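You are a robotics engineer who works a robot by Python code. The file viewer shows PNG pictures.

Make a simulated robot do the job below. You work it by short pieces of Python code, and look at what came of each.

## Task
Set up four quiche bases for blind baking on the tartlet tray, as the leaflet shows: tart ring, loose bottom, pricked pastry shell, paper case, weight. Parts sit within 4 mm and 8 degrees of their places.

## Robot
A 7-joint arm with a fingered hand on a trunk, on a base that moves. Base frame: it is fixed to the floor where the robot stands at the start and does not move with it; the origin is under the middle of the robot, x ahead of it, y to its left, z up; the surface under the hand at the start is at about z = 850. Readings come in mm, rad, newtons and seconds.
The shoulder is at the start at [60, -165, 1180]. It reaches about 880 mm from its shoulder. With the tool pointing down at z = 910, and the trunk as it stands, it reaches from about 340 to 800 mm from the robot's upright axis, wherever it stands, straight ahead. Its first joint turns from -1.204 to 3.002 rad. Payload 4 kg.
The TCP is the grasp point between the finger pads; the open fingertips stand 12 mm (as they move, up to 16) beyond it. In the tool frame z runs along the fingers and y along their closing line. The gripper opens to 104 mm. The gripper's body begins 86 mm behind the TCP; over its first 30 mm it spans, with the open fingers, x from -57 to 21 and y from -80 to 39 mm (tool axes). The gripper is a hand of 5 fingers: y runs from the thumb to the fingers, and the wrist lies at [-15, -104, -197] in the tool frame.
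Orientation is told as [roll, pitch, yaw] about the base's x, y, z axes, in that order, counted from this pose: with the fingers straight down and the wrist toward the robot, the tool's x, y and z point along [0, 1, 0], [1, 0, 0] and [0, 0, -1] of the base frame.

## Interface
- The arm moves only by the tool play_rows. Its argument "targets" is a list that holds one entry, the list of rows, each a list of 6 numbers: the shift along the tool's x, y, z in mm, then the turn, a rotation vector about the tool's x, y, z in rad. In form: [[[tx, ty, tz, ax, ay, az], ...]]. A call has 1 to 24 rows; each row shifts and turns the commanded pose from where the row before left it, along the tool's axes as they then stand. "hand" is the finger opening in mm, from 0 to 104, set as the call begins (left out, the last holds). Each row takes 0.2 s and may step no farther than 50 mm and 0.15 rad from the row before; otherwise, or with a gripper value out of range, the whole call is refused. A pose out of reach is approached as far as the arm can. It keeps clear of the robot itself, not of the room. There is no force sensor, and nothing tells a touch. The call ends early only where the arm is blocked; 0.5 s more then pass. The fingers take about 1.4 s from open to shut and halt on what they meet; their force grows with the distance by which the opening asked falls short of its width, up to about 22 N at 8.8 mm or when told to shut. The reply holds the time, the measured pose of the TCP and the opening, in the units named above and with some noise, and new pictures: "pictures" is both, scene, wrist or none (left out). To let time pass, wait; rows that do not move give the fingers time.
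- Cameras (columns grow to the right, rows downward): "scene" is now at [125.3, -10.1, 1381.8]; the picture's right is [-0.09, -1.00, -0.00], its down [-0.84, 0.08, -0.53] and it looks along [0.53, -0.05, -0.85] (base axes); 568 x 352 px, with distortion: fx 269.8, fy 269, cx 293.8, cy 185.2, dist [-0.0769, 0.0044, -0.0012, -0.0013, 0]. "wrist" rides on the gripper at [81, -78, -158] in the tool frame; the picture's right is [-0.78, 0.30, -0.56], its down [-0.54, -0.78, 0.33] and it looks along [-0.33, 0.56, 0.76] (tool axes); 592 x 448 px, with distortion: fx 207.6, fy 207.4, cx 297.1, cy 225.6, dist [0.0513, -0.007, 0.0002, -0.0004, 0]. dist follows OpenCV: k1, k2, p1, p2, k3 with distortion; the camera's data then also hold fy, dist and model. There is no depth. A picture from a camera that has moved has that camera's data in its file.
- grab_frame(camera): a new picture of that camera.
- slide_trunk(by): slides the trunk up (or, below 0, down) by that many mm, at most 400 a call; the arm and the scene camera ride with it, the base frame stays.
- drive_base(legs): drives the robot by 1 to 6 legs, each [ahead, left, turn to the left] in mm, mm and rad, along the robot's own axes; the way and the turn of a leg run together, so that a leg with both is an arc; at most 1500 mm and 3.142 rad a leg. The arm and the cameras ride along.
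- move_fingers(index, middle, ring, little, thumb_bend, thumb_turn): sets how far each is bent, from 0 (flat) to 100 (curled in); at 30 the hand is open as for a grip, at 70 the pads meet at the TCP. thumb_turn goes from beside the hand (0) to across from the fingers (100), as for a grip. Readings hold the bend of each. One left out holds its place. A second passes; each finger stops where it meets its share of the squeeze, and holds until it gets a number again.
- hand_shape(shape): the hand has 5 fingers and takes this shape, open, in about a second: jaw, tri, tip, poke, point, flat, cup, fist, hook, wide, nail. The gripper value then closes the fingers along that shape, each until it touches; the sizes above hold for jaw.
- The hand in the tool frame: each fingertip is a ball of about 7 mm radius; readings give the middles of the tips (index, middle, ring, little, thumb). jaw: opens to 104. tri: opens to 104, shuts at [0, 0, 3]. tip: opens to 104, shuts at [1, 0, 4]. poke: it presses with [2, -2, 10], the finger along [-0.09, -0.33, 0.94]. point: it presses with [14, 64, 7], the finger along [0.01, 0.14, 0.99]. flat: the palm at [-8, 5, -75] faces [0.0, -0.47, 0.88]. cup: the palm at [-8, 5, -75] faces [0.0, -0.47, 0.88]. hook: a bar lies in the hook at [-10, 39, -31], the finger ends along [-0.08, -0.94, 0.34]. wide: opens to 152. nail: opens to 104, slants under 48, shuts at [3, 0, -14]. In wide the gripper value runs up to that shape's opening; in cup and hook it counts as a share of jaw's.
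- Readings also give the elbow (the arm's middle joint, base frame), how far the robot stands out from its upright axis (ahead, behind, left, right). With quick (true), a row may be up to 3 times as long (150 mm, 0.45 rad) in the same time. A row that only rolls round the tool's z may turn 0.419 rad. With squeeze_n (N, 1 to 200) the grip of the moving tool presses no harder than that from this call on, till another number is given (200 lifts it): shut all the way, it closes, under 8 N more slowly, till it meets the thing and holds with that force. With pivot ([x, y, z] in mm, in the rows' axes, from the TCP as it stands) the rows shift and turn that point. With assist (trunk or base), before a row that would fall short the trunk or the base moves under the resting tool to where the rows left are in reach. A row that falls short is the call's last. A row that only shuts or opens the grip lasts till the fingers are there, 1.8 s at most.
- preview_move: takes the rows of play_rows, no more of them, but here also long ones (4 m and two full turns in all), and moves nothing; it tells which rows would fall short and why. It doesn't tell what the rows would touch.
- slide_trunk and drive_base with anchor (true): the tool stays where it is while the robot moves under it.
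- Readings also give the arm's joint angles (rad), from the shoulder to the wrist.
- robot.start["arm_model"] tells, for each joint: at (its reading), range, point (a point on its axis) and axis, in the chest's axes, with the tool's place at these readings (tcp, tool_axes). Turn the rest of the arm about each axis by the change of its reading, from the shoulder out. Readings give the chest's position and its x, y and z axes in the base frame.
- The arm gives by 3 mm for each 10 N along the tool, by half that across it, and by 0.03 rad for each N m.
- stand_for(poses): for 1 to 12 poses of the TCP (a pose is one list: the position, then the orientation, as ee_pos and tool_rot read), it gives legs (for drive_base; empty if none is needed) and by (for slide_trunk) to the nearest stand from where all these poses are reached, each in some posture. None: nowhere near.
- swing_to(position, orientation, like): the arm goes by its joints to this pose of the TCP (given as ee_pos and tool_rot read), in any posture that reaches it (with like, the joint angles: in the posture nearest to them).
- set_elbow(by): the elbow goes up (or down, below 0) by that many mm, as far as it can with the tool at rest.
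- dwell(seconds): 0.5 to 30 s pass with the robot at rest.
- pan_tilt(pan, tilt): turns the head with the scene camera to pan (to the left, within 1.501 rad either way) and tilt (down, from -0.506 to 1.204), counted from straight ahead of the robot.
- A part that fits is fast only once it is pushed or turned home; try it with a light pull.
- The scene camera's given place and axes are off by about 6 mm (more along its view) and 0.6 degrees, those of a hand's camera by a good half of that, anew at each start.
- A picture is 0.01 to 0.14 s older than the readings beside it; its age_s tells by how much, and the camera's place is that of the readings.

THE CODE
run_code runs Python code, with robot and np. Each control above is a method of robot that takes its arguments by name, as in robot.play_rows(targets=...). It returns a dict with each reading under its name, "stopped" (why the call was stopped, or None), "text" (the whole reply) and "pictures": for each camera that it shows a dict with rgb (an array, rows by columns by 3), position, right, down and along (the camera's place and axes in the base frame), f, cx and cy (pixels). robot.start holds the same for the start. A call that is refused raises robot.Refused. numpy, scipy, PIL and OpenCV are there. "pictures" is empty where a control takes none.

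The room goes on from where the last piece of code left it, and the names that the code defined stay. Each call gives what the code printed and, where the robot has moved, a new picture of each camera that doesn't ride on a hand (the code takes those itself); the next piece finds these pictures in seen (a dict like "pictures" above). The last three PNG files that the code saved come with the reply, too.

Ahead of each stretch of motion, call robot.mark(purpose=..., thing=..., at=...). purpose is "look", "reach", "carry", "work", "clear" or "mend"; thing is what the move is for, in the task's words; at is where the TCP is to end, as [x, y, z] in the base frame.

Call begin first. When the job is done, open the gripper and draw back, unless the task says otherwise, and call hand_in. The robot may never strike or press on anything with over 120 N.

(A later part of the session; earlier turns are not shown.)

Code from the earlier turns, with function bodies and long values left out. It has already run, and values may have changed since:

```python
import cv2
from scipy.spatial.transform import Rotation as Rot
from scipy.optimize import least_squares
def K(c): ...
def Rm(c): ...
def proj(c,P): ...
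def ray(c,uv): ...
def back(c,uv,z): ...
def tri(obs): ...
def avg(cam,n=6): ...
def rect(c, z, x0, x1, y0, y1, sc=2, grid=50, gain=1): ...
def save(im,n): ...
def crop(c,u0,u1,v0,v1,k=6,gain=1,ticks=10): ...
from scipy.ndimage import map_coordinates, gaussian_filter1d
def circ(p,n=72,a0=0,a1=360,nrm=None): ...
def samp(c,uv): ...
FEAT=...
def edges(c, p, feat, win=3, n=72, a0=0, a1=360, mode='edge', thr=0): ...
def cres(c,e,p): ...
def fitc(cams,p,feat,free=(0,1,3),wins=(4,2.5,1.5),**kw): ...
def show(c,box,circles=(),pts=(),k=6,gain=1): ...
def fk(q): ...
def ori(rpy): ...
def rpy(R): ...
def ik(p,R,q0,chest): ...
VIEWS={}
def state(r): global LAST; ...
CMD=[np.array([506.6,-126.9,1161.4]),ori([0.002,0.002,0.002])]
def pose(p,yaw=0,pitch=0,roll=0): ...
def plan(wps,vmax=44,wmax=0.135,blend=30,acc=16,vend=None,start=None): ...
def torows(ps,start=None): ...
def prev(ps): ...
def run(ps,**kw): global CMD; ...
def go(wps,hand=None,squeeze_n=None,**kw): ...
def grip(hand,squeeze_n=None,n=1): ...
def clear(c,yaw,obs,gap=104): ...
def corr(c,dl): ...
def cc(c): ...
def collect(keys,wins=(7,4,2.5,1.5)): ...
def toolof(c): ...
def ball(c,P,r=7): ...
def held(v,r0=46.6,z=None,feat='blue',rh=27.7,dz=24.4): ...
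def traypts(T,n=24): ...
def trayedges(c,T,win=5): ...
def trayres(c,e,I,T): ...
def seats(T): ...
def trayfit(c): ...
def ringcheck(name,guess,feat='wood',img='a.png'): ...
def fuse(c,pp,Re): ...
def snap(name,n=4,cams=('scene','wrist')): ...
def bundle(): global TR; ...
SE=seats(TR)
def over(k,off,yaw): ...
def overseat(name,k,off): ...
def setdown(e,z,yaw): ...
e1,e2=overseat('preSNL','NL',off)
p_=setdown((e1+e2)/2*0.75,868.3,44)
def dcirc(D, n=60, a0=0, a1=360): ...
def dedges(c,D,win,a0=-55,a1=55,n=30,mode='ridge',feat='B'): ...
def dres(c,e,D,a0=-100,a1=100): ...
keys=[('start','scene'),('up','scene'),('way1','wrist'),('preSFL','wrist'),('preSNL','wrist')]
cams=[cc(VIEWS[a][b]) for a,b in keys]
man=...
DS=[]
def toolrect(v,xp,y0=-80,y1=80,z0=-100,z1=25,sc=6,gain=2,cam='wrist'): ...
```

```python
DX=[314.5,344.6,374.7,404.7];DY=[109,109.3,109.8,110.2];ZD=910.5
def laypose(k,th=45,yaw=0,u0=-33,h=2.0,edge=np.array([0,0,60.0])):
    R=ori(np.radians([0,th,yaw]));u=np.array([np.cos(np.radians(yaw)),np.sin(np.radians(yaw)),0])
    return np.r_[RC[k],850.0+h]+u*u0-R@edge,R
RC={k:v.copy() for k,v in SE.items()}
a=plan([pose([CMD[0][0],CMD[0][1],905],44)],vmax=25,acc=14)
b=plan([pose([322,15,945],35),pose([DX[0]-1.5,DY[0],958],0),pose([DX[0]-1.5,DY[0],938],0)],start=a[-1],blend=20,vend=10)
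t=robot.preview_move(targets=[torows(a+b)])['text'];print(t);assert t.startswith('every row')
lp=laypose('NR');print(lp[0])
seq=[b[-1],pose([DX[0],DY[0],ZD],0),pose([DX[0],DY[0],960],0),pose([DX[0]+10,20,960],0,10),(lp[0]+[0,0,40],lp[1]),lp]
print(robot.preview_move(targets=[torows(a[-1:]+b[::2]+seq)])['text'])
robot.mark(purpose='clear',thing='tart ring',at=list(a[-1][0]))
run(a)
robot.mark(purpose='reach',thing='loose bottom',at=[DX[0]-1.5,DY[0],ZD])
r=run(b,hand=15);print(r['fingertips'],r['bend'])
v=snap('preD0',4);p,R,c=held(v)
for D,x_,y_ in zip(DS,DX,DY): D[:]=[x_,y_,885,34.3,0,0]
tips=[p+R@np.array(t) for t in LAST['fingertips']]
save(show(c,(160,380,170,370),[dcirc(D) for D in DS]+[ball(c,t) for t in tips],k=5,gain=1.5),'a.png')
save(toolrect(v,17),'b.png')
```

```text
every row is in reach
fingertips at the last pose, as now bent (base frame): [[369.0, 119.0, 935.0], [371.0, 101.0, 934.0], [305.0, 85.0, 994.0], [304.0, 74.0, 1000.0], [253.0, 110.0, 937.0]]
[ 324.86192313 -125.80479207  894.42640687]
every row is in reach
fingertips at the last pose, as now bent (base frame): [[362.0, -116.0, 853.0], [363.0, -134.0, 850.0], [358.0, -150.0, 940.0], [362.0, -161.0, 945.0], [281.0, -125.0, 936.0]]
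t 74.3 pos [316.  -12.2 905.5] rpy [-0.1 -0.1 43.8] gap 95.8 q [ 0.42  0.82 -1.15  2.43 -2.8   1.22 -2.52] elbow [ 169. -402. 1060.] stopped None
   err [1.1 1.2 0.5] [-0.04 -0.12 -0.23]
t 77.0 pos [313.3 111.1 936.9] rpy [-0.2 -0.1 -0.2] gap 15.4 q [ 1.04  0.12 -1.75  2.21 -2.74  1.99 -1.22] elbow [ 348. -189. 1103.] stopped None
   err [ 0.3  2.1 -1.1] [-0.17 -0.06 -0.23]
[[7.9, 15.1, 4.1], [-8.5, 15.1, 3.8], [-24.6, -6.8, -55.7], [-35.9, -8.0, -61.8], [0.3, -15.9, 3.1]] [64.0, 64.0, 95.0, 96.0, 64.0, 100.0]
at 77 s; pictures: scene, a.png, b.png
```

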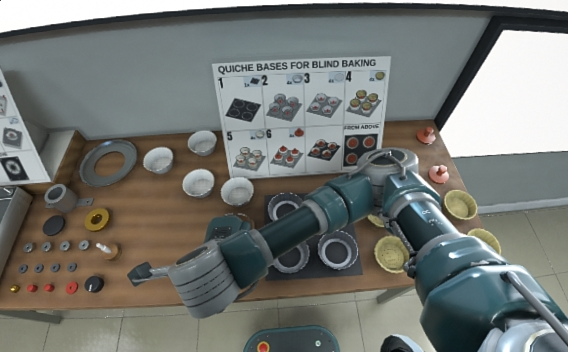

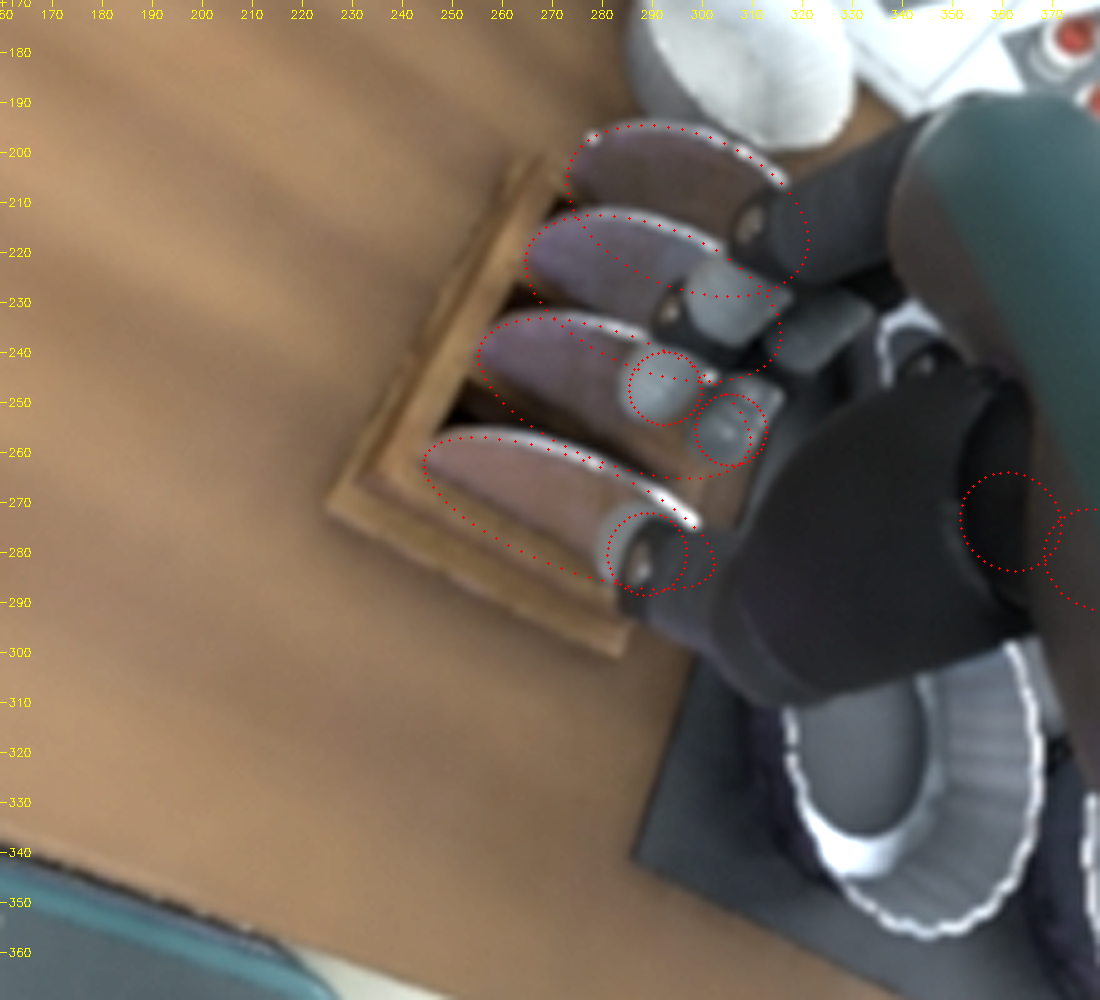

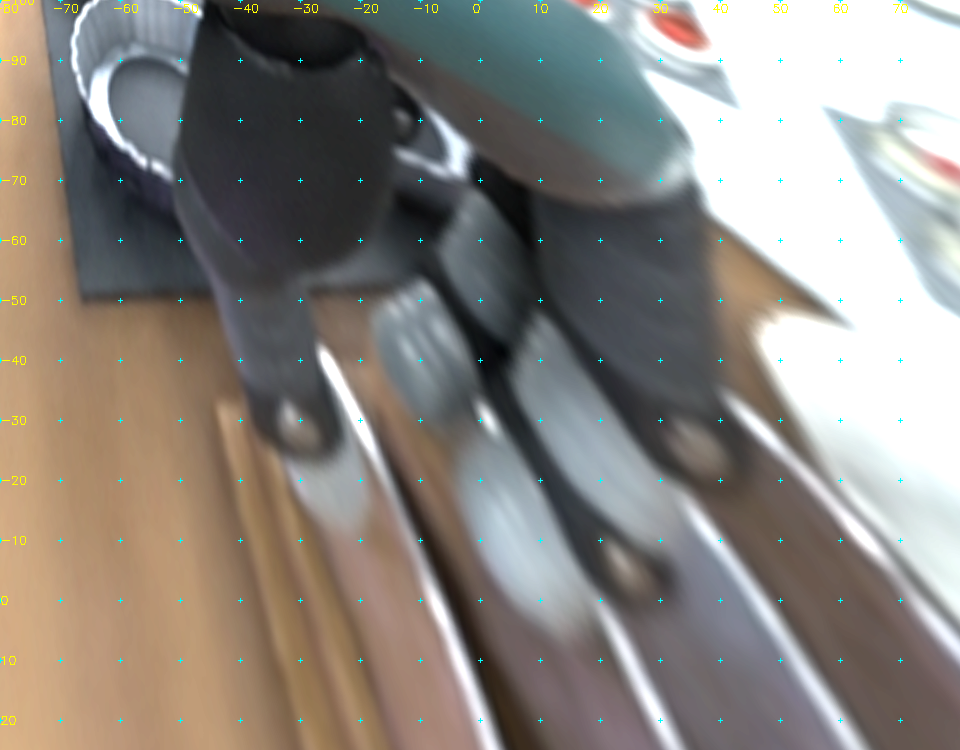

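```python
def discx(c,i):
    D=DS[i].copy()
    for win in (3,2):
        e=dedges(c,D,win,a0=-5,a1=60)
        r=least_squares(lambda x:dres(c,e,np.r_[x,D[1:]]),D[:1],loss='cauchy',f_scale=.4);D[0]=r.x[0]
    return D[0]
print([round(discx(c,i),1) for i in range(4)],p.round(1))
go([pose([312.4,108,ZD+.5],0)],hand=10,vmax=10,acc=5,vend=5)
v=snap('atD0',3);p,R,c=held(v);print([round(discx(c,i),1) for i in range(4)],p.round(1))
save(show(c,(220,360,190,330),[dcirc(D) for D in DS],k=6,gain=1.5),'a.png')
r=grip(0,squeeze_n=10)
v=snap('gD0',3);p,R,c=held(v);print([round(discx(c,i),1) for i in range(4)],p.round(1))
save(show(c,(220,360,190,330),[dcirc(D) for D in DS],k=6,gain=1.5),'b.png')
```

```text
[np.float64(315.0), np.float64(345.0), np.float64(374.9), np.float64(405.2)] [313.5 111.7 936.9]
t 78.3 pos [311.9 109.8 914.1] rpy [-0.2 -0.4 -0.1] gap 8.0 q [ 1.11  0.11 -1.88  2.17 -2.71  1.9  -1.09] elbow [ 365. -182. 1127.] stopped None
   err [-0.5  1.8  3.1] [-0.17 -0.4  -0.12]
[np.float64(317.4), np.float64(343.4), np.float64(373.6), np.float64(409.0)] [311.  110.4 912.9]
t 79.9 pos [311.8 109.3 912.3] rpy [-0.2 -0.2  0.1] gap 4.0 q [ 1.11  0.11 -1.88  2.17 -2.71  1.89 -1.09] elbow [ 360. -185. 1125.] stopped None
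   err [-0.6  1.3  1.3] [-0.17 -0.23  0.06]
   tips [[8.2, 9.8, 3.0], [-8.9, 9.4, 4.8], [-24.4, -7.3, -60.8], [-36.7, -7.9, -66.8], [0.6, -2.6, 0.9]] bend [69.0, 69.0, 98.0, 99.0, 72.0, 100.0]
[np.float64(316.7), np.float64(346.0), np.float64(378.9), np.float64(408.7)] [312.7 109.3 911.4]
at 80 s; pictures: scene, a.png, b.png
```

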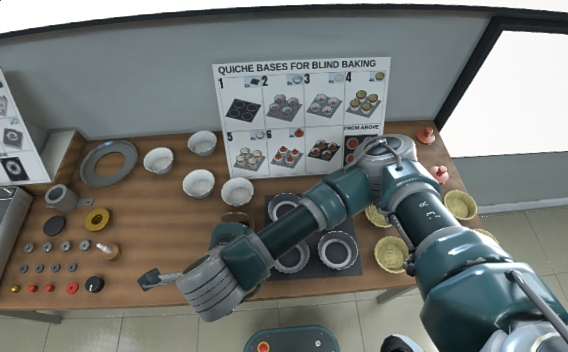

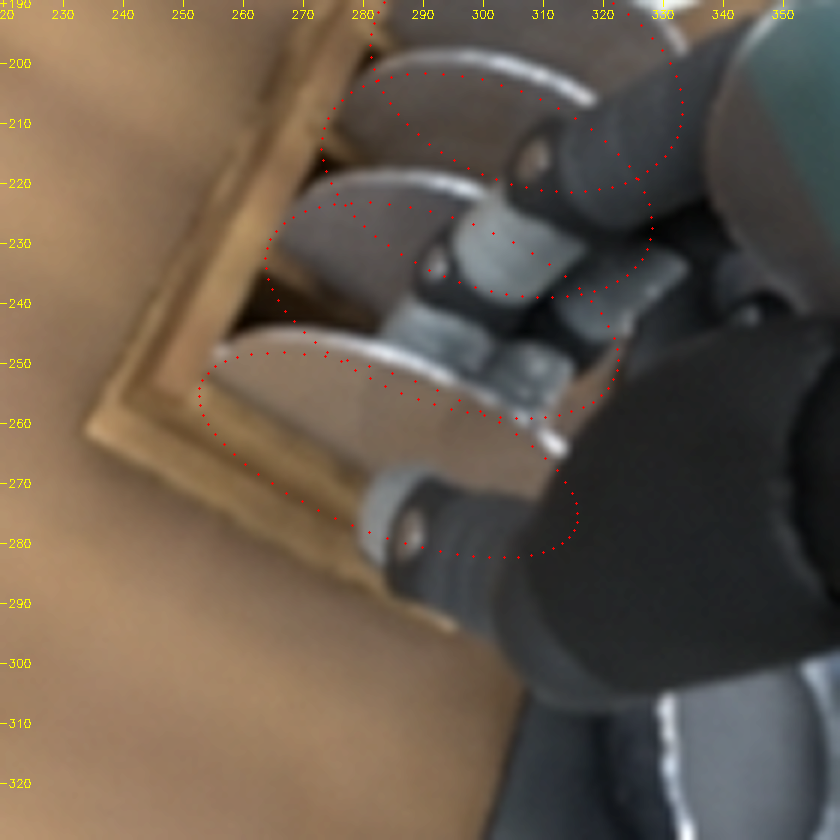

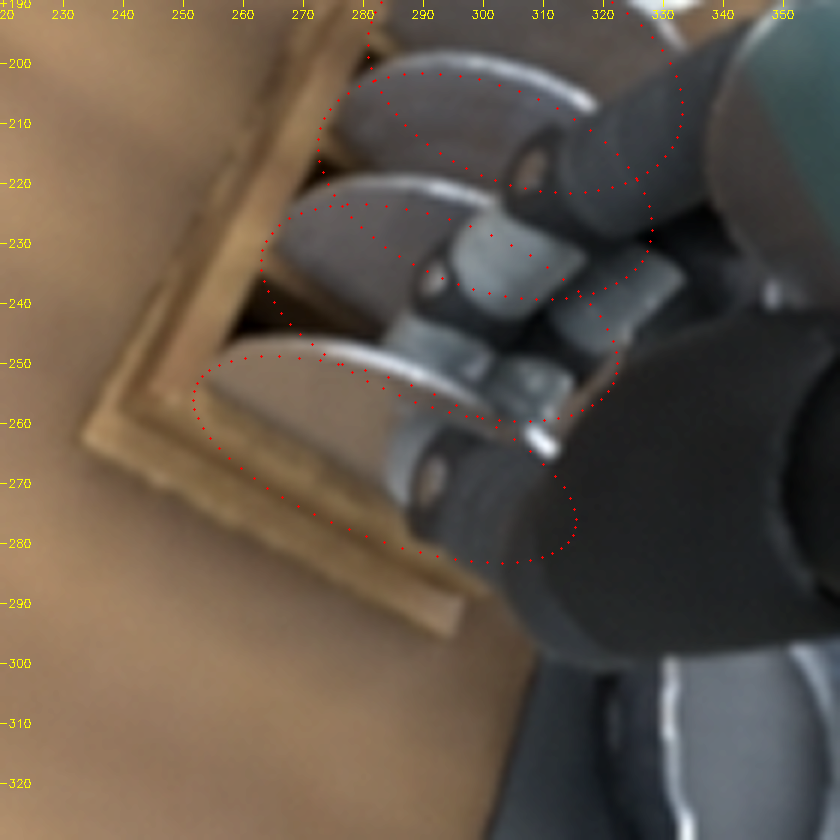

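```python
lp=laypose('NR')
robot.mark(purpose='carry',thing='loose bottom',at=list(lp[0]))
go([pose([314,108,920],0),pose([315,108,950],0)],vmax=12,acc=5,vend=12,blend=0)
v=snap('liftD0',3);p,R,c=held(v);print(LAST['fingertips'])
print([round(discx(c,i),1) for i in range(1,4)],p.round(1))
Dh=np.r_[p+R@[0,2,27.5],34.3,0,0]
save(show(c,(200,360,180,340),[dcirc(D) for D in DS[1:]]+[dcirc(Dh)],k=6,gain=1.5),'a.png')
```

```text
t 81.4 pos [315.  109.4 948.7] rpy [-0.2 -0.1  0.1] gap 4.0 q [ 1.3   0.06 -1.89  2.22 -2.52  1.88 -0.98] elbow [ 387. -167. 1181.] stopped None
   err [ 0.   1.4 -1.3] [-0.17 -0.11  0.06]
[[8.2, 9.8, 3.0], [-9.6, 9.3, 3.4], [-25.2, -5.0, -65.3], [-37.1, -5.5, -70.0], [0.7, -2.7, -0.1]]
[np.float64(348.1), np.float64(376.7), np.float64(406.9)] [314.4 110.3 949.2]
at 81 s; pictures: scene, a.png
```

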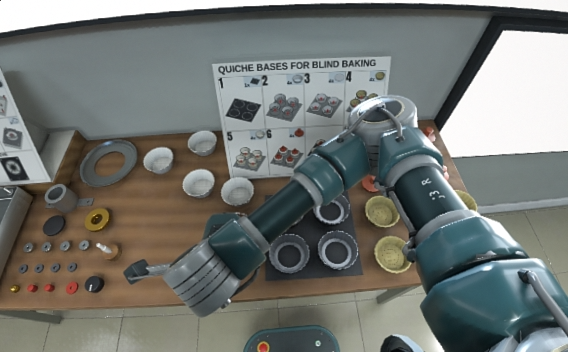

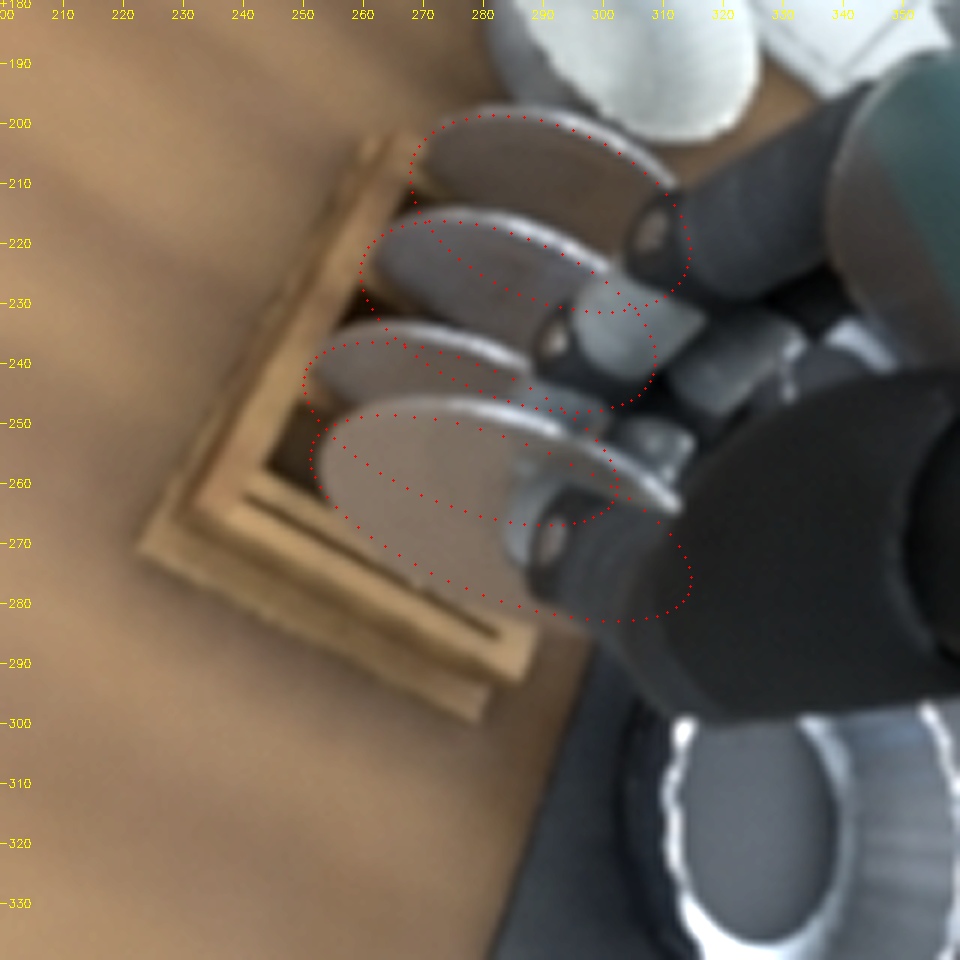

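```python
def dpts(D,p,R,n=120,a0=0,a1=360,r=34.3):
    # D in tool frame: centre x,y,z, tilt about x, turn about z ; angle 0 = end nearest the palm
    Q=Rot.from_euler('xz',[D[3],D[4]]).as_matrix();t=np.radians(np.linspace(a0,a1,n))
    return p+(D[:3]+(np.stack([np.sin(t),0*t,-np.cos(t)],1)*r)@Q.T)@R.T
def pres(c,e,P):
    uv=proj(c,P);j=np.linalg.norm(e[:,None]-uv[None,:-1],axis=2).argmin(1);t=uv[j+1]-uv[j];t/=np.linalg.norm(t,axis=1,keepdims=True)
    return (e-uv[j])[:,0]*t[:,1]-(e-uv[j])[:,1]*t[:,0]
save(crop(c,240,330,235,300,12,gain=1.6,ticks=5),'a.png')
```

```text
at 81 s; pictures: a.png
```

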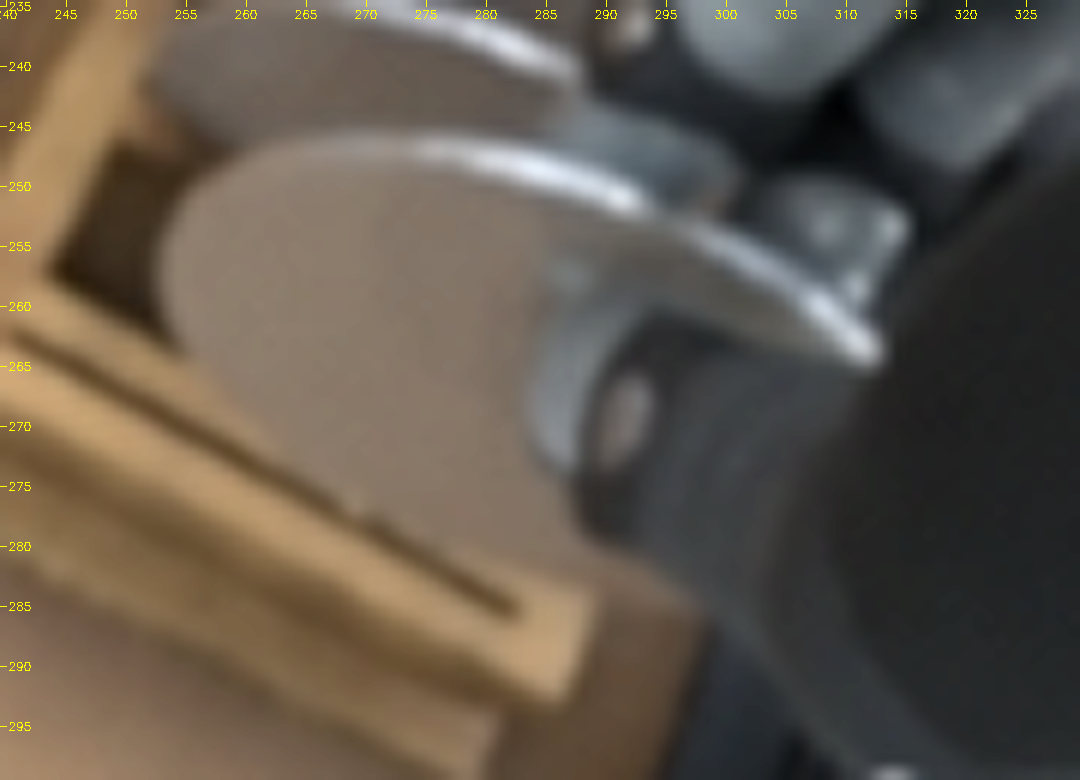

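```python
e=np.array([(270,246.7),(280,247.7),(290,250.5),(300,255),(312,263.5),(252.9,257),(255,250.3),(260,247.2),(255.2,264),(260,269.8),(268,276),(278,280.7),(286,283.2)])
D0=np.array([0,2,27.5,0,0.])
r=least_squares(lambda D:np.r_[pres(c,e,dpts(D,p,R,300)),(D[0]+0.5)/1.5,(D[2]-27)/2],D0);DH=r.x
print(DH[:3].round(1),np.degrees(DH[3:]).round(1),r.fun.round(1))
edge=R.T@(dpts(DH,p,R,1,180,180)[0]-p);print('low edge',edge.round(1),'top',(R.T@(dpts(DH,p,R,1,0,0)[0]-p)).round(1))
save(show(c,(240,330,235,300),[dpts(DH,p,R)],k=10,gain=1.5),'a.png')
# ring centres as seated
cs=cc(VIEWS['preD0']['scene'])
for k in SE:
    for n in ['preD0','liftD0','atNR','relNL']:
        cs=cc(VIEWS[n]['scene']);q,E,m=fitc([cs],[*SE[k],850.2,27.5],'dark',wins=(2,1.5));print(k,n,(q[:2]-SE[k]).round(1),q[3].round(1),m.round(2),len(E[0]))
```

```text
[-1.   2.3 26.4] [5.6 2.3] [ 0.4  0.3  0.2  0.1 -0.6  0.4 -0.3 -0.5  0.2  0.  -0.3 -0.1 -0.  -0.3 -0.3]
low edge [-0.9 -1.  60.5] top [-1.1  5.7 -7.7]
FL preD0 [0.  0.1] 27.5 0.1 48
FL liftD0 [-2.8 -1.3] 30.1 0.21 23
FL atNR [-0.7 -0.5] 28.6 0.18 44
FL relNL [ 0.2 -0.2] 27.5 0.09 63
FR preD0 [ 1.6 -3. ] 26.2 0.27 27
FR liftD0 [-1.3  0.2] 27.6 0.1 67
FR atNR [-2.4 -8. ] 27.2 0.31 19
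FR relNL [-1.6  0.2] 27.4 0.09 72
NL preD0 [-0.9 -1. ] 27.6 0.06 48
NL liftD0 [-1.  -1.1] 27.6 0.08 72
NL atNR [0.1 1.8] 26.9 0.21 27
NL relNL [-0.6 -1.4] 28.0 0.19 56
NR preD0 [ 0.3 -1.5] 27.6 0.09 72
NR liftD0 [ 0.4 -1.6] 27.6 0.1 72
NR atNR [ 0.4 -1.5] 27.6 0.1 72
NR relNL [ 1.2 -1.7] 27.6 0.42 51
at 81 s; pictures: a.png
```

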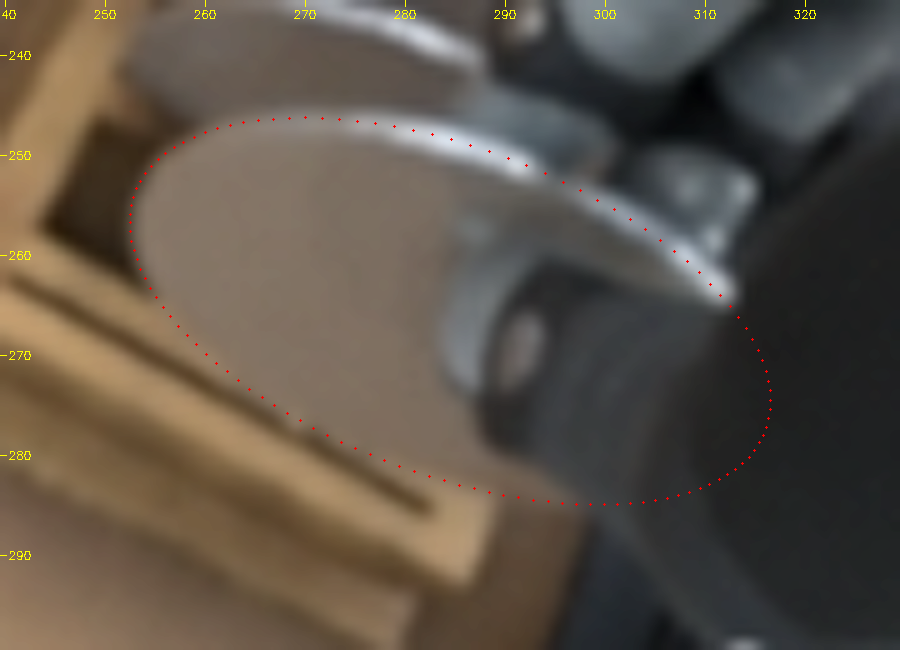

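```python
RC={'FL':SE['FL']+[.1,0],'FR':SE['FR']+[-1.4,.2],'NL':SE['NL']+[-1,-1.1],'NR':SE['NR']+[.4,-1.5]}
TH=41
lp=laypose('NR',TH,0,edge=edge)
ps=plan([pose([322,40,958],0,8),(lp[0]+[0,15,55],lp[1]),(lp[0]+[0,0,12],lp[1])],blend=30,vend=8,acc=14)
t=robot.preview_move(targets=[torows(ps+[lp])])['text'];print(t);assert t.startswith('every row')
run(ps)
v=snap('preL0',3);p,R,c=held(v)
q,E,m=fitc([c],[*RC['NR'],874.6,46.4],'lum',wins=(3,2,1.5),free=(0,1));print('rim',q.round(1),RC['NR'],m,trayfit(c))
lo=dpts(DH,p,R,1,180,180)[0];print('low edge',lo.round(1),(lo[:2]-q[:2]).round(1),LAST['fingertips'])
save(show(c,(180,400,170,350),[dpts(DH,p,R),q,[*q[:2],850.2,27.6]],k=5,gain=1.5),'a.png')
```

```text
every row is in reach
fingertips at the last pose, as now bent (base frame): [[327.0, -118.0, 889.0], [327.0, -135.0, 889.0], [361.0, -151.0, 950.0], [363.0, -163.0, 954.0], [319.0, -125.0, 899.0]]
t 84.0 pos [ 322.1 -126.6  908.2] rpy [ 0.  41.1  0. ] gap 4.0 q [ 1.36  0.93 -1.86  2.16 -1.87  1.29 -1.86] elbow [ 274. -424. 1231.] stopped None
   err [-1.2 -0.2 -0.8] [0.   0.08 0.  ]
rim [ 313.3 -128.3  874.6   46.4] [ 315.83551626 -127.30479207] 0.38035914851957603 (array([-1.83666593, -1.04414973]), [20, 22, 22, 7])
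low edge [ 281.7 -126.6  863.9] [-31.6   1.7] [[8.2, 9.8, 3.0], [-9.6, 9.3, 3.4], [-25.2, -5.0, -65.3], [-37.1, -5.5, -70.0], [0.7, -2.7, -0.1]]
at 84 s; pictures: scene, a.png
```

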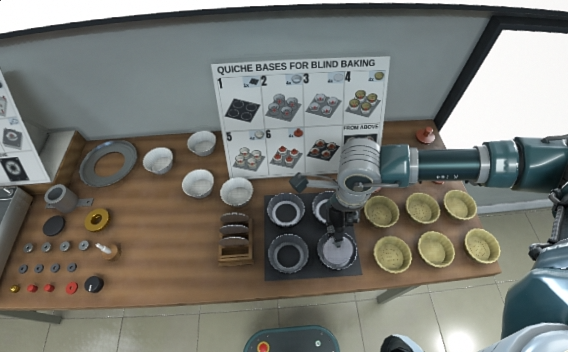

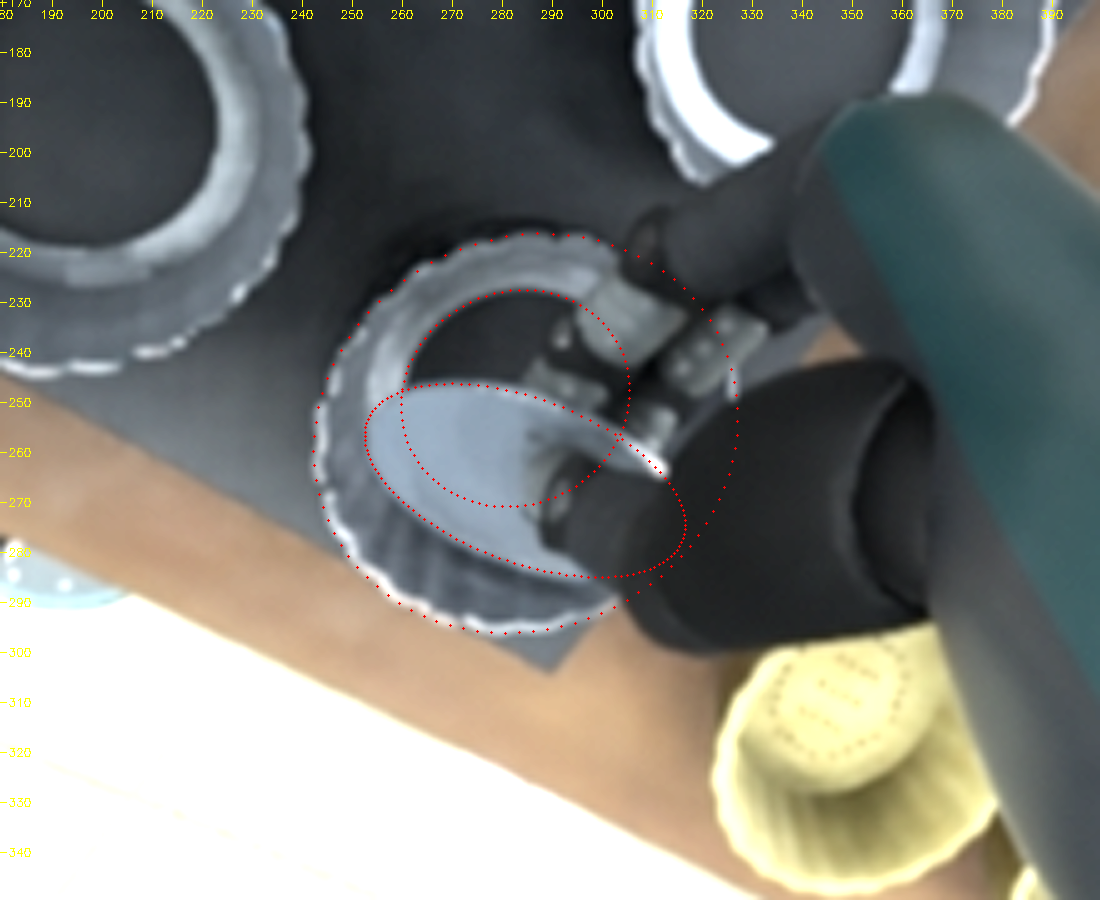

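```python
tp=(lp[0]+[-0.8,-1.2,0],lp[1])
go([tp],vmax=6,acc=5,vend=3)
robot.mark(purpose='clear',thing='loose bottom',at=list(tp[0]+[25,0,30]))
r=grip(14)
v=snap('relL0',3);p,R,c=held(v)
save(show(c,(200,380,180,330),[dpts(DH,p,R)],k=5,gain=1.5),'a.png')
go([(tp[0]+[17,0,14],tp[1]),(tp[0]+[28,0,34],tp[1])],vmax=12,acc=5,vend=12,blend=6)
v=snap('outL0',3);p,R,c=held(v)
save(show(c,(180,380,180,350),[[*RC['NR'],852.7,34.3]],k=5,gain=1.5),'b.png')
save(show(cc(v['scene']),(255,375,180,290),[],k=8,gain=1.3),'c.png')
```

```text
t 84.9 pos [ 320.8 -126.7  898.1] rpy [ 0.  41.1 -0.1] gap 4.0 q [ 1.34  0.92 -1.87  2.14 -1.9   1.28 -1.86] elbow [ 273. -426. 1224.] stopped None
   err [-1.7  0.9  1.1] [ 0.    0.08 -0.11]
t 86.4 pos [ 320.9 -126.7  898.4] rpy [ 0.1 41.  -0.1] gap 15.5 q [ 1.34  0.92 -1.87  2.14 -1.9   1.28 -1.86] elbow [ 272. -428. 1224.] stopped None
   err [-1.6  0.9  1.4] [ 0.09  0.02 -0.13]
   tips [[7.8, 14.1, 3.5], [-9.5, 14.6, 4.0], [-25.4, -7.4, -57.2], [-35.9, -8.6, -63.9], [-0.1, -14.1, 2.1]] bend [65.0, 65.0, 96.0, 98.0, 64.0, 100.0]
t 88.0 pos [ 348.2 -128.   930.8] rpy [ 0.  41.  -0.1] gap 16.3 q [ 1.4   0.92 -1.81  2.1  -1.79  1.33 -1.92] elbow [ 277. -425. 1238.] stopped None
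   err [-2.3 -0.4 -0.2] [ 0.    0.02 -0.06]
at 88 s; pictures: scene, a.png, b.png, c.png
```

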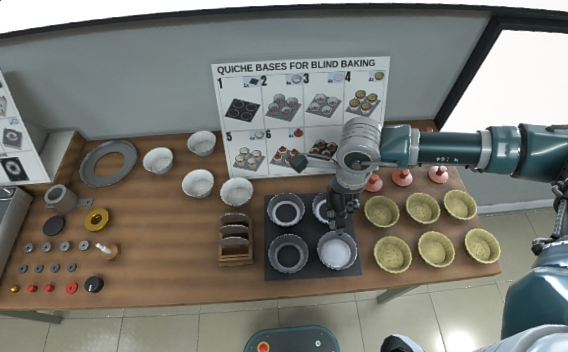

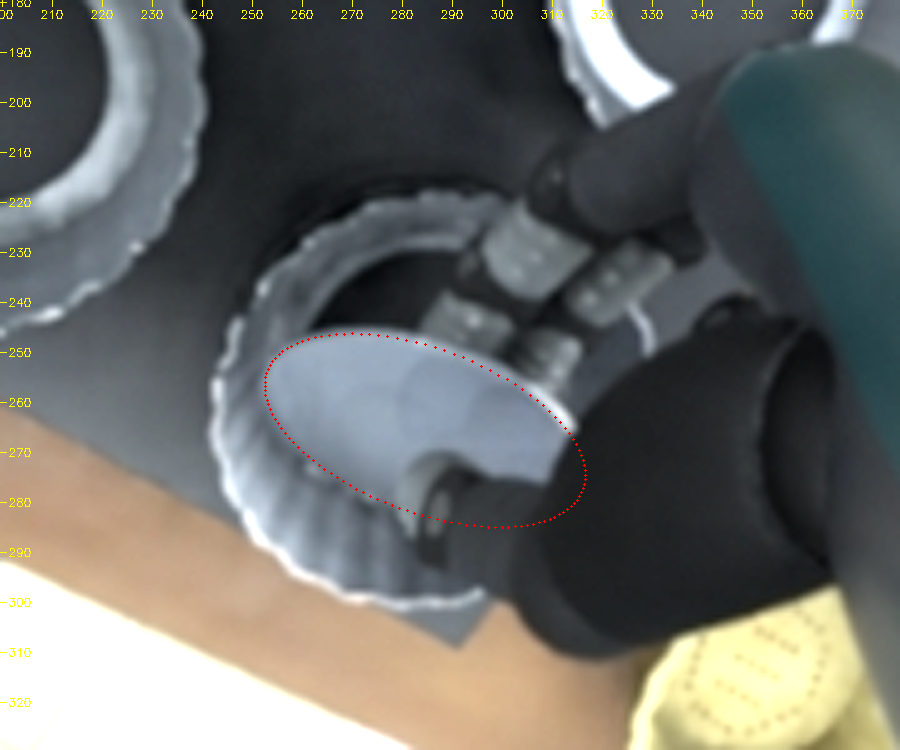

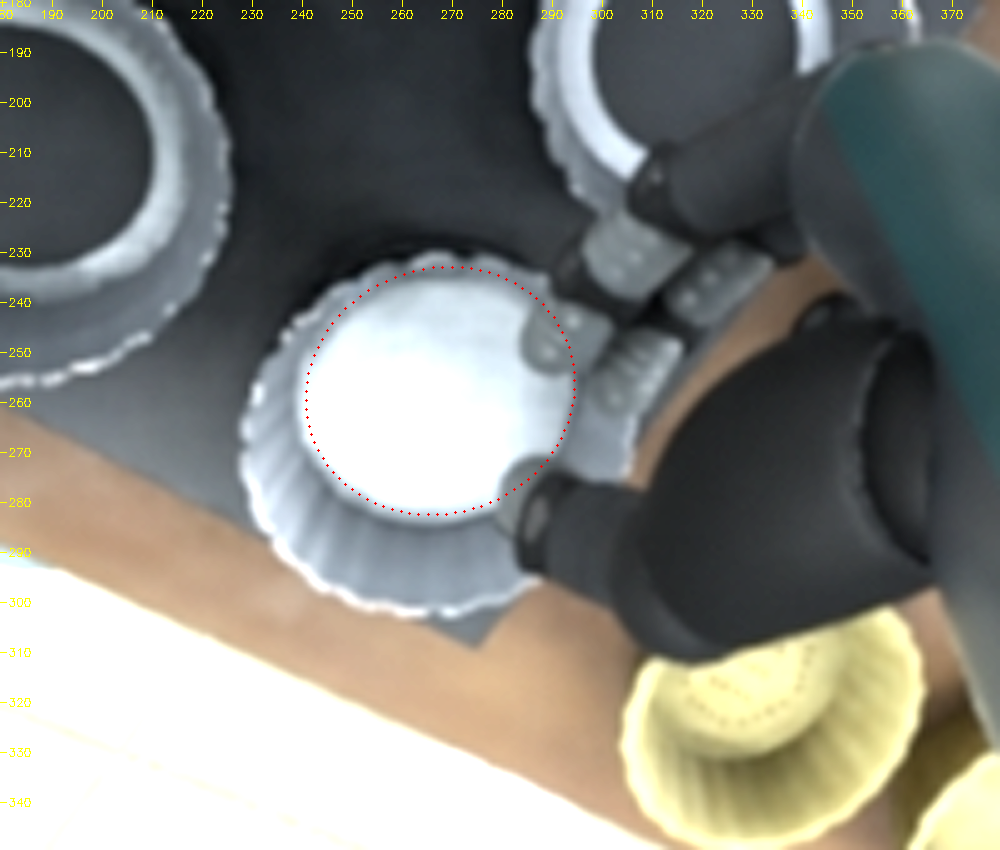

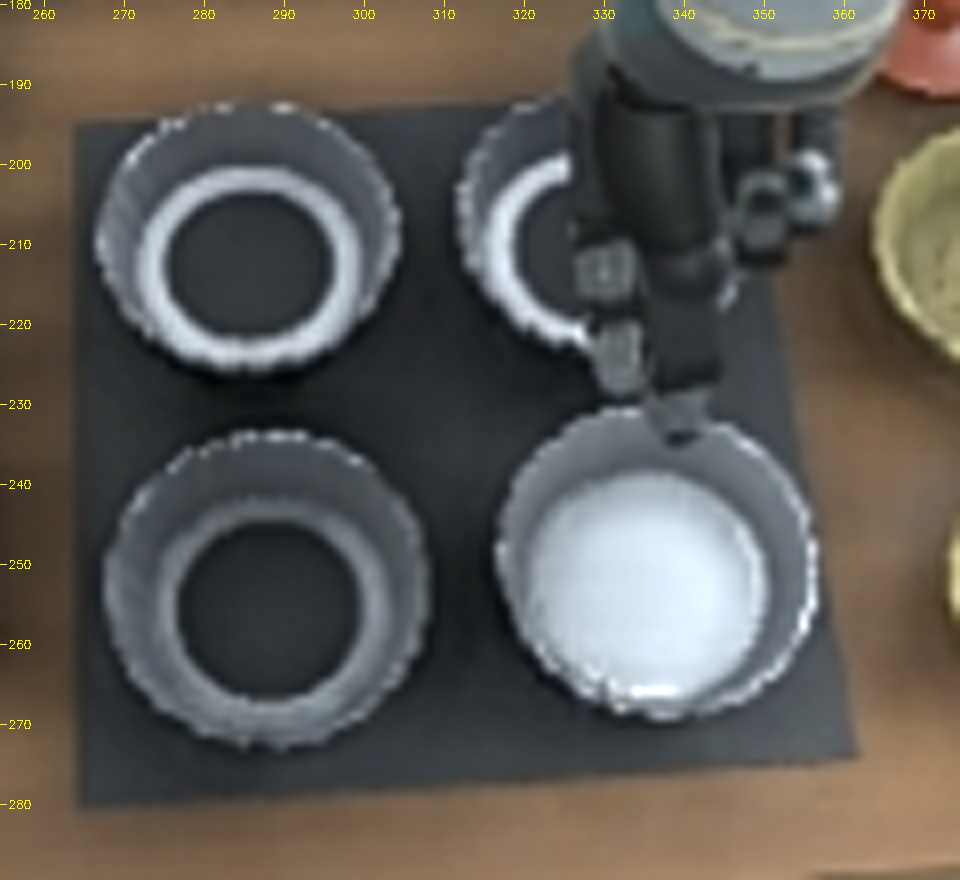

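```python
save(toolrect(VIEWS['atD0'],9,-50,50,-70,25,8),'a.png')
cs=cc(v['scene'])
cams=[cs,cc(VIEWS['preL0']['scene']),cc(VIEWS['liftD0']['wrist'])]
for i in range(1,4):
    D=DS[i].copy();D[0]+=2.5;D0_=DS[i].copy()
    out=[]
    for c_ in [cc(VIEWS['up']['scene']),cs]:
        for win in (2,1.5):
            e=dedges(c_,D,win);r=least_squares(lambda x:dres(c_,e,np.r_[x,D[2:]]),D[:2],loss='cauchy',f_scale=.4);D[:2]=r.x
        out.append(D[:2].copy())
    print(i,out[0].round(1),out[1].round(1),(out[1]-out[0]).round(1))
q,E,m=fitc([cs],[*RC['NR'],852.7,34.3],'lum',wins=(2,1.5));print('disc',q.round(1),RC['NR'])
p,R,c=held(v);q,E,m=fitc([c],[*RC['NR'],852.7,34.3],'lum',wins=(3,1.5));q2,E2,m=fitc([c],[*RC['NR'],874.6,46.4],'lum',wins=(3,1.5));print(q.round(1),q2.round(1))
```

```text
1 [344.4 109. ] [346.8 108.2] [ 2.4 -0.7]
2 [374.9 109.4] [376.3 110.3] [1.4 0.9]
3 [404.7 110.1] [405.9 111.2] [1.3 1.1]
disc [ 314.6 -127.5  852.7   34.7] [ 315.83551626 -127.30479207]
[ 314.  -127.3  852.7   34.8] [ 312.9 -128.1  874.6   46.7]
at 88 s; pictures: a.png
```

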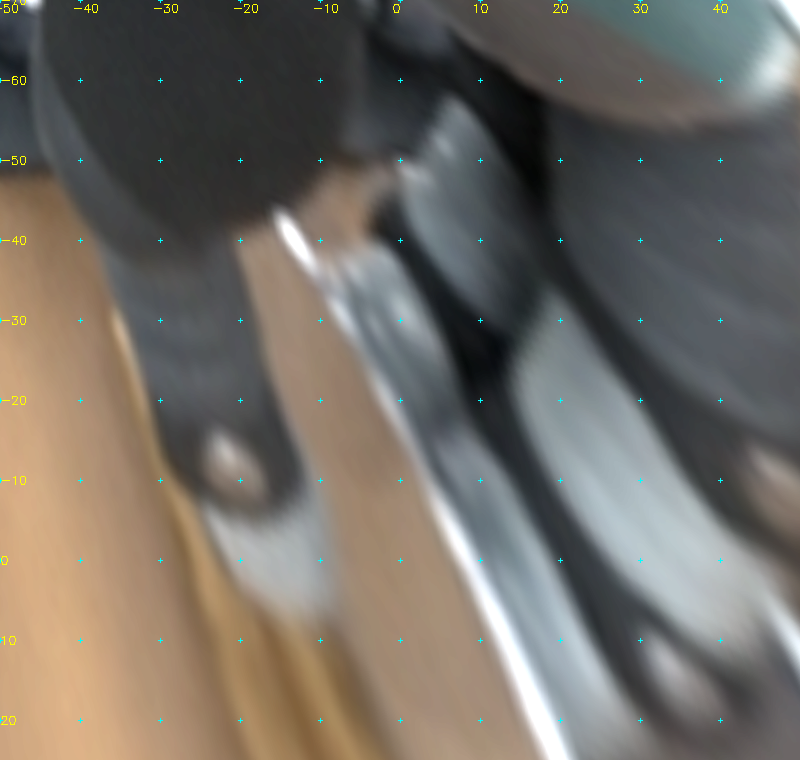

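```python
for i,(x_,y_) in {1:(346.8,108.8),2:(376.4,110),3:(406.1,111)}.items(): DS[i][:2]=x_,y_
def todisc(i,via):
    x_,y_=DS[i][:2]
    ps=plan(via+[pose([x_+1.7,y_-1.5,955],0),pose([x_+1.7,y_-1.5,936],0)],blend=22,vend=9)
    t=robot.preview_move(targets=[torows(ps)])['text'];print(t[:200]);assert t.startswith('every row')
    robot.mark(purpose='reach',thing='loose bottom',at=[x_+1.7,y_-1,911.5])
    run(ps,hand=10)
    v=snap('preD%d'%i,4);p,R,c=held(v);xs=[round(discx(c,j),1) for j in range(1,i+1)];print(xs,p.round(1),LAST['fingertips'])
    save(show(c,(200,360,190,350),[dcirc(D) for D in DS[1:i+1]],k=5,gain=1.5),'a.png')
    return xs[-1]-p[0],DS[i][1]-p[1]
dx,dy=todisc(3,[pose([375,-60,962],0,25)]);print(dx,dy)
```

```text
every row is in reach
fingertips at the last pose, as now bent (base frame): [[421.0, 118.0, 932.0], [421.0, 101.0, 932.0], [400.0, 85.0, 992.0], [399.0, 74.0, 998.0], [392.0, 110.0, 933.0]]
t 90.4 pos [407.6 111.5 934.8] rpy [-0.2  0.1 -0.2] gap 10.1 q [ 1.38  0.16 -1.88  2.02 -2.5   1.61 -1.16] elbow [ 390. -198. 1204.] stopped None
   err [-0.2  2.  -1.2] [-0.23  0.12 -0.23]
[np.float64(346.9), np.float64(375.6), np.float64(405.3)] [407.2 111.3 935.5] [[8.8, 12.2, 4.2], [-8.0, 12.1, 4.2], [-24.7, -6.3, -55.6], [-35.8, -8.0, -61.7], [-0.4, -13.1, 2.5]]
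-1.8892416105348957 -0.2759174567918592
at 90 s; pictures: scene, a.png
```

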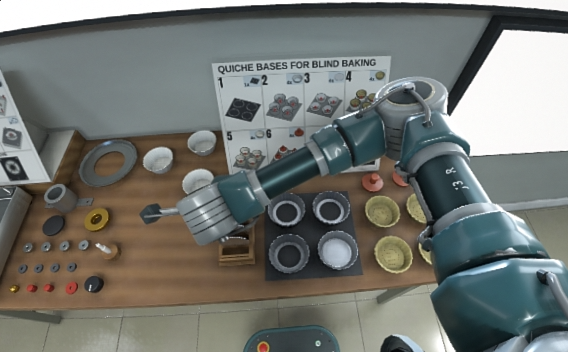

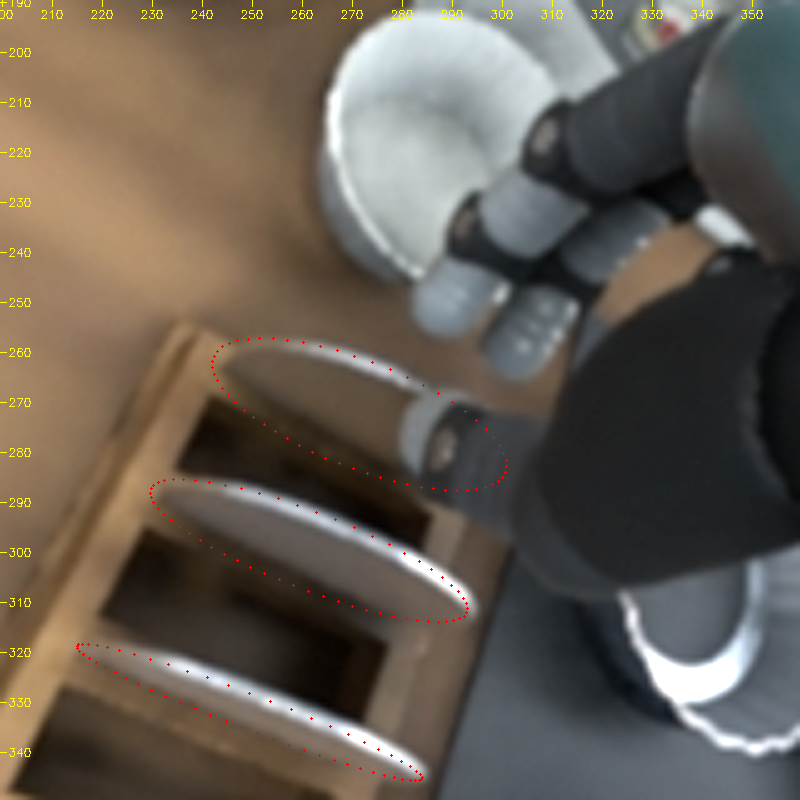

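```python
def takedisc(i,dx,dy):
    t=CMD[0]+[dx+2.9,dy*.6,0];t[2]=911.5
    go([pose([t[0],t[1],926],0),pose(t,0)],vmax=10,acc=5,vend=5,blend=0)
    v=snap('atD%d'%i,3);p,R,c=held(v);print([round(discx(c,j),1) for j in range(1,i+1)],p.round(1))
    save(show(c,(220,360,200,340),[dcirc(D) for D in DS[1:i+1]],k=5,gain=1.5),'a.png')
    r=grip(0,squeeze_n=10)
    v=snap('gD%d'%i,3);p,R,c=held(v);print([round(discx(c,j),1) for j in range(1,i+1)],p.round(1))
    save(show(c,(220,360,200,340),[dcirc(D) for D in DS[1:i+1]],k=5,gain=1.5),'b.png')
    assert 1.5<r['finger_gap']<7
    return t
t3=takedisc(3,dx,dy)
```

```text
t 91.6 pos [408.7 111.2 912.1] rpy [-0.1  0.  -0.2] gap 10.1 q [ 1.34  0.16 -1.92  1.98 -2.54  1.58 -1.15] elbow [ 388. -200. 1192.] stopped None
   err [-0.1  1.9  0.6] [-0.11  0.   -0.23]
[np.float64(347.2), np.float64(376.0), np.float64(407.6)] [408.2 111.5 912.5]
t 92.5 pos [408.7 111.3 912.4] rpy [-0.1  0.  -0.1] gap 0.2 q [ 1.34  0.16 -1.92  1.98 -2.54  1.58 -1.15] elbow [ 389. -199. 1195.] stopped None
   err [-0.1  2.   0.9] [-0.11  0.   -0.11]
   tips [[8.5, 5.8, 3.9], [-8.1, 5.7, 3.7], [-25.1, -7.4, -56.6], [-35.8, -8.0, -61.7], [0.3, -7.6, 3.0]] bend [70.0, 70.0, 95.0, 96.0, 70.0, 100.0]
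[np.float64(347.1), np.float64(375.9), np.float64(408.4)] [408.1 111.6 912.8]
Traceback (most recent call last):
  File "code43", line 12, in <module>
    t3=takedisc(3,dx,dy)
  File "code43", line 10, in takedisc
    assert 1.5<r['finger_gap']<7
           ^^^^^^^^^^^^^^^^^^^^^
AssertionError
at 93 s; pictures: scene, a.png, b.png
```

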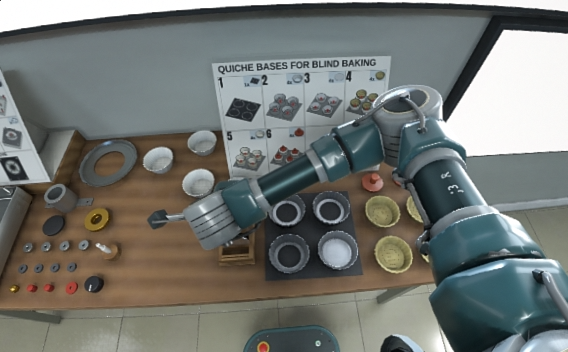

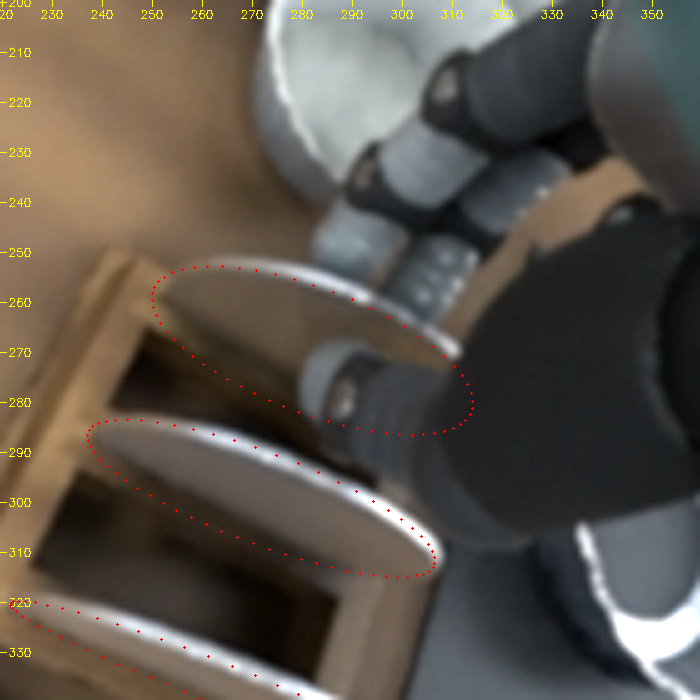

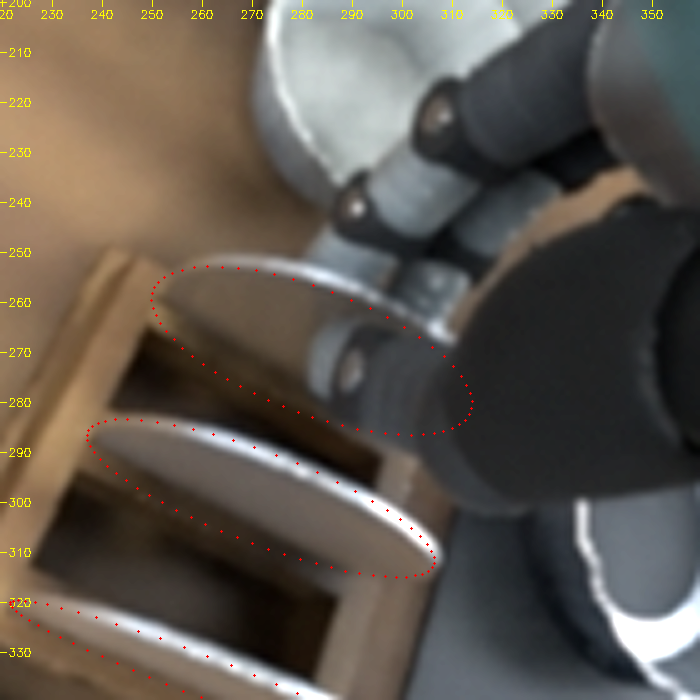

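```python
def liftdisc(i,k):
    global DH,edge
    t=CMD[0].copy();lp=laypose(k,TH)
    robot.mark(purpose='carry',thing='loose bottom',at=list(lp[0]))
    go([pose([t[0],t[1],950],0)],vmax=14,acc=5,vend=14,blend=0)
    v=snap('liftD%d'%i,3);p,R,c=held(v);print(LAST['fingertips'],LAST['bend'])
    save(show(c,(240,330,235,300),[],k=12,gain=1.6),'a.png')
    return v
v=liftdisc(3,'FR')
```

```text
t 93.8 pos [409.2 111.3 949. ] rpy [-0.1  0.1 -0.1] gap 0.6 q [ 1.4   0.16 -1.86  2.03 -2.47  1.62 -1.17] elbow [ 396. -203. 1218.] stopped None
   err [ 0.4  2.  -1. ] [-0.11  0.11 -0.11]
[[9.0, 5.2, 2.9], [-9.4, 5.9, 2.9], [-24.7, -5.9, -64.2], [-36.3, -5.6, -70.1], [-0.2, -5.2, 1.8]] [70.0, 70.0, 100.0, 100.0, 71.0, 100.0]
at 94 s; pictures: scene, a.png
```

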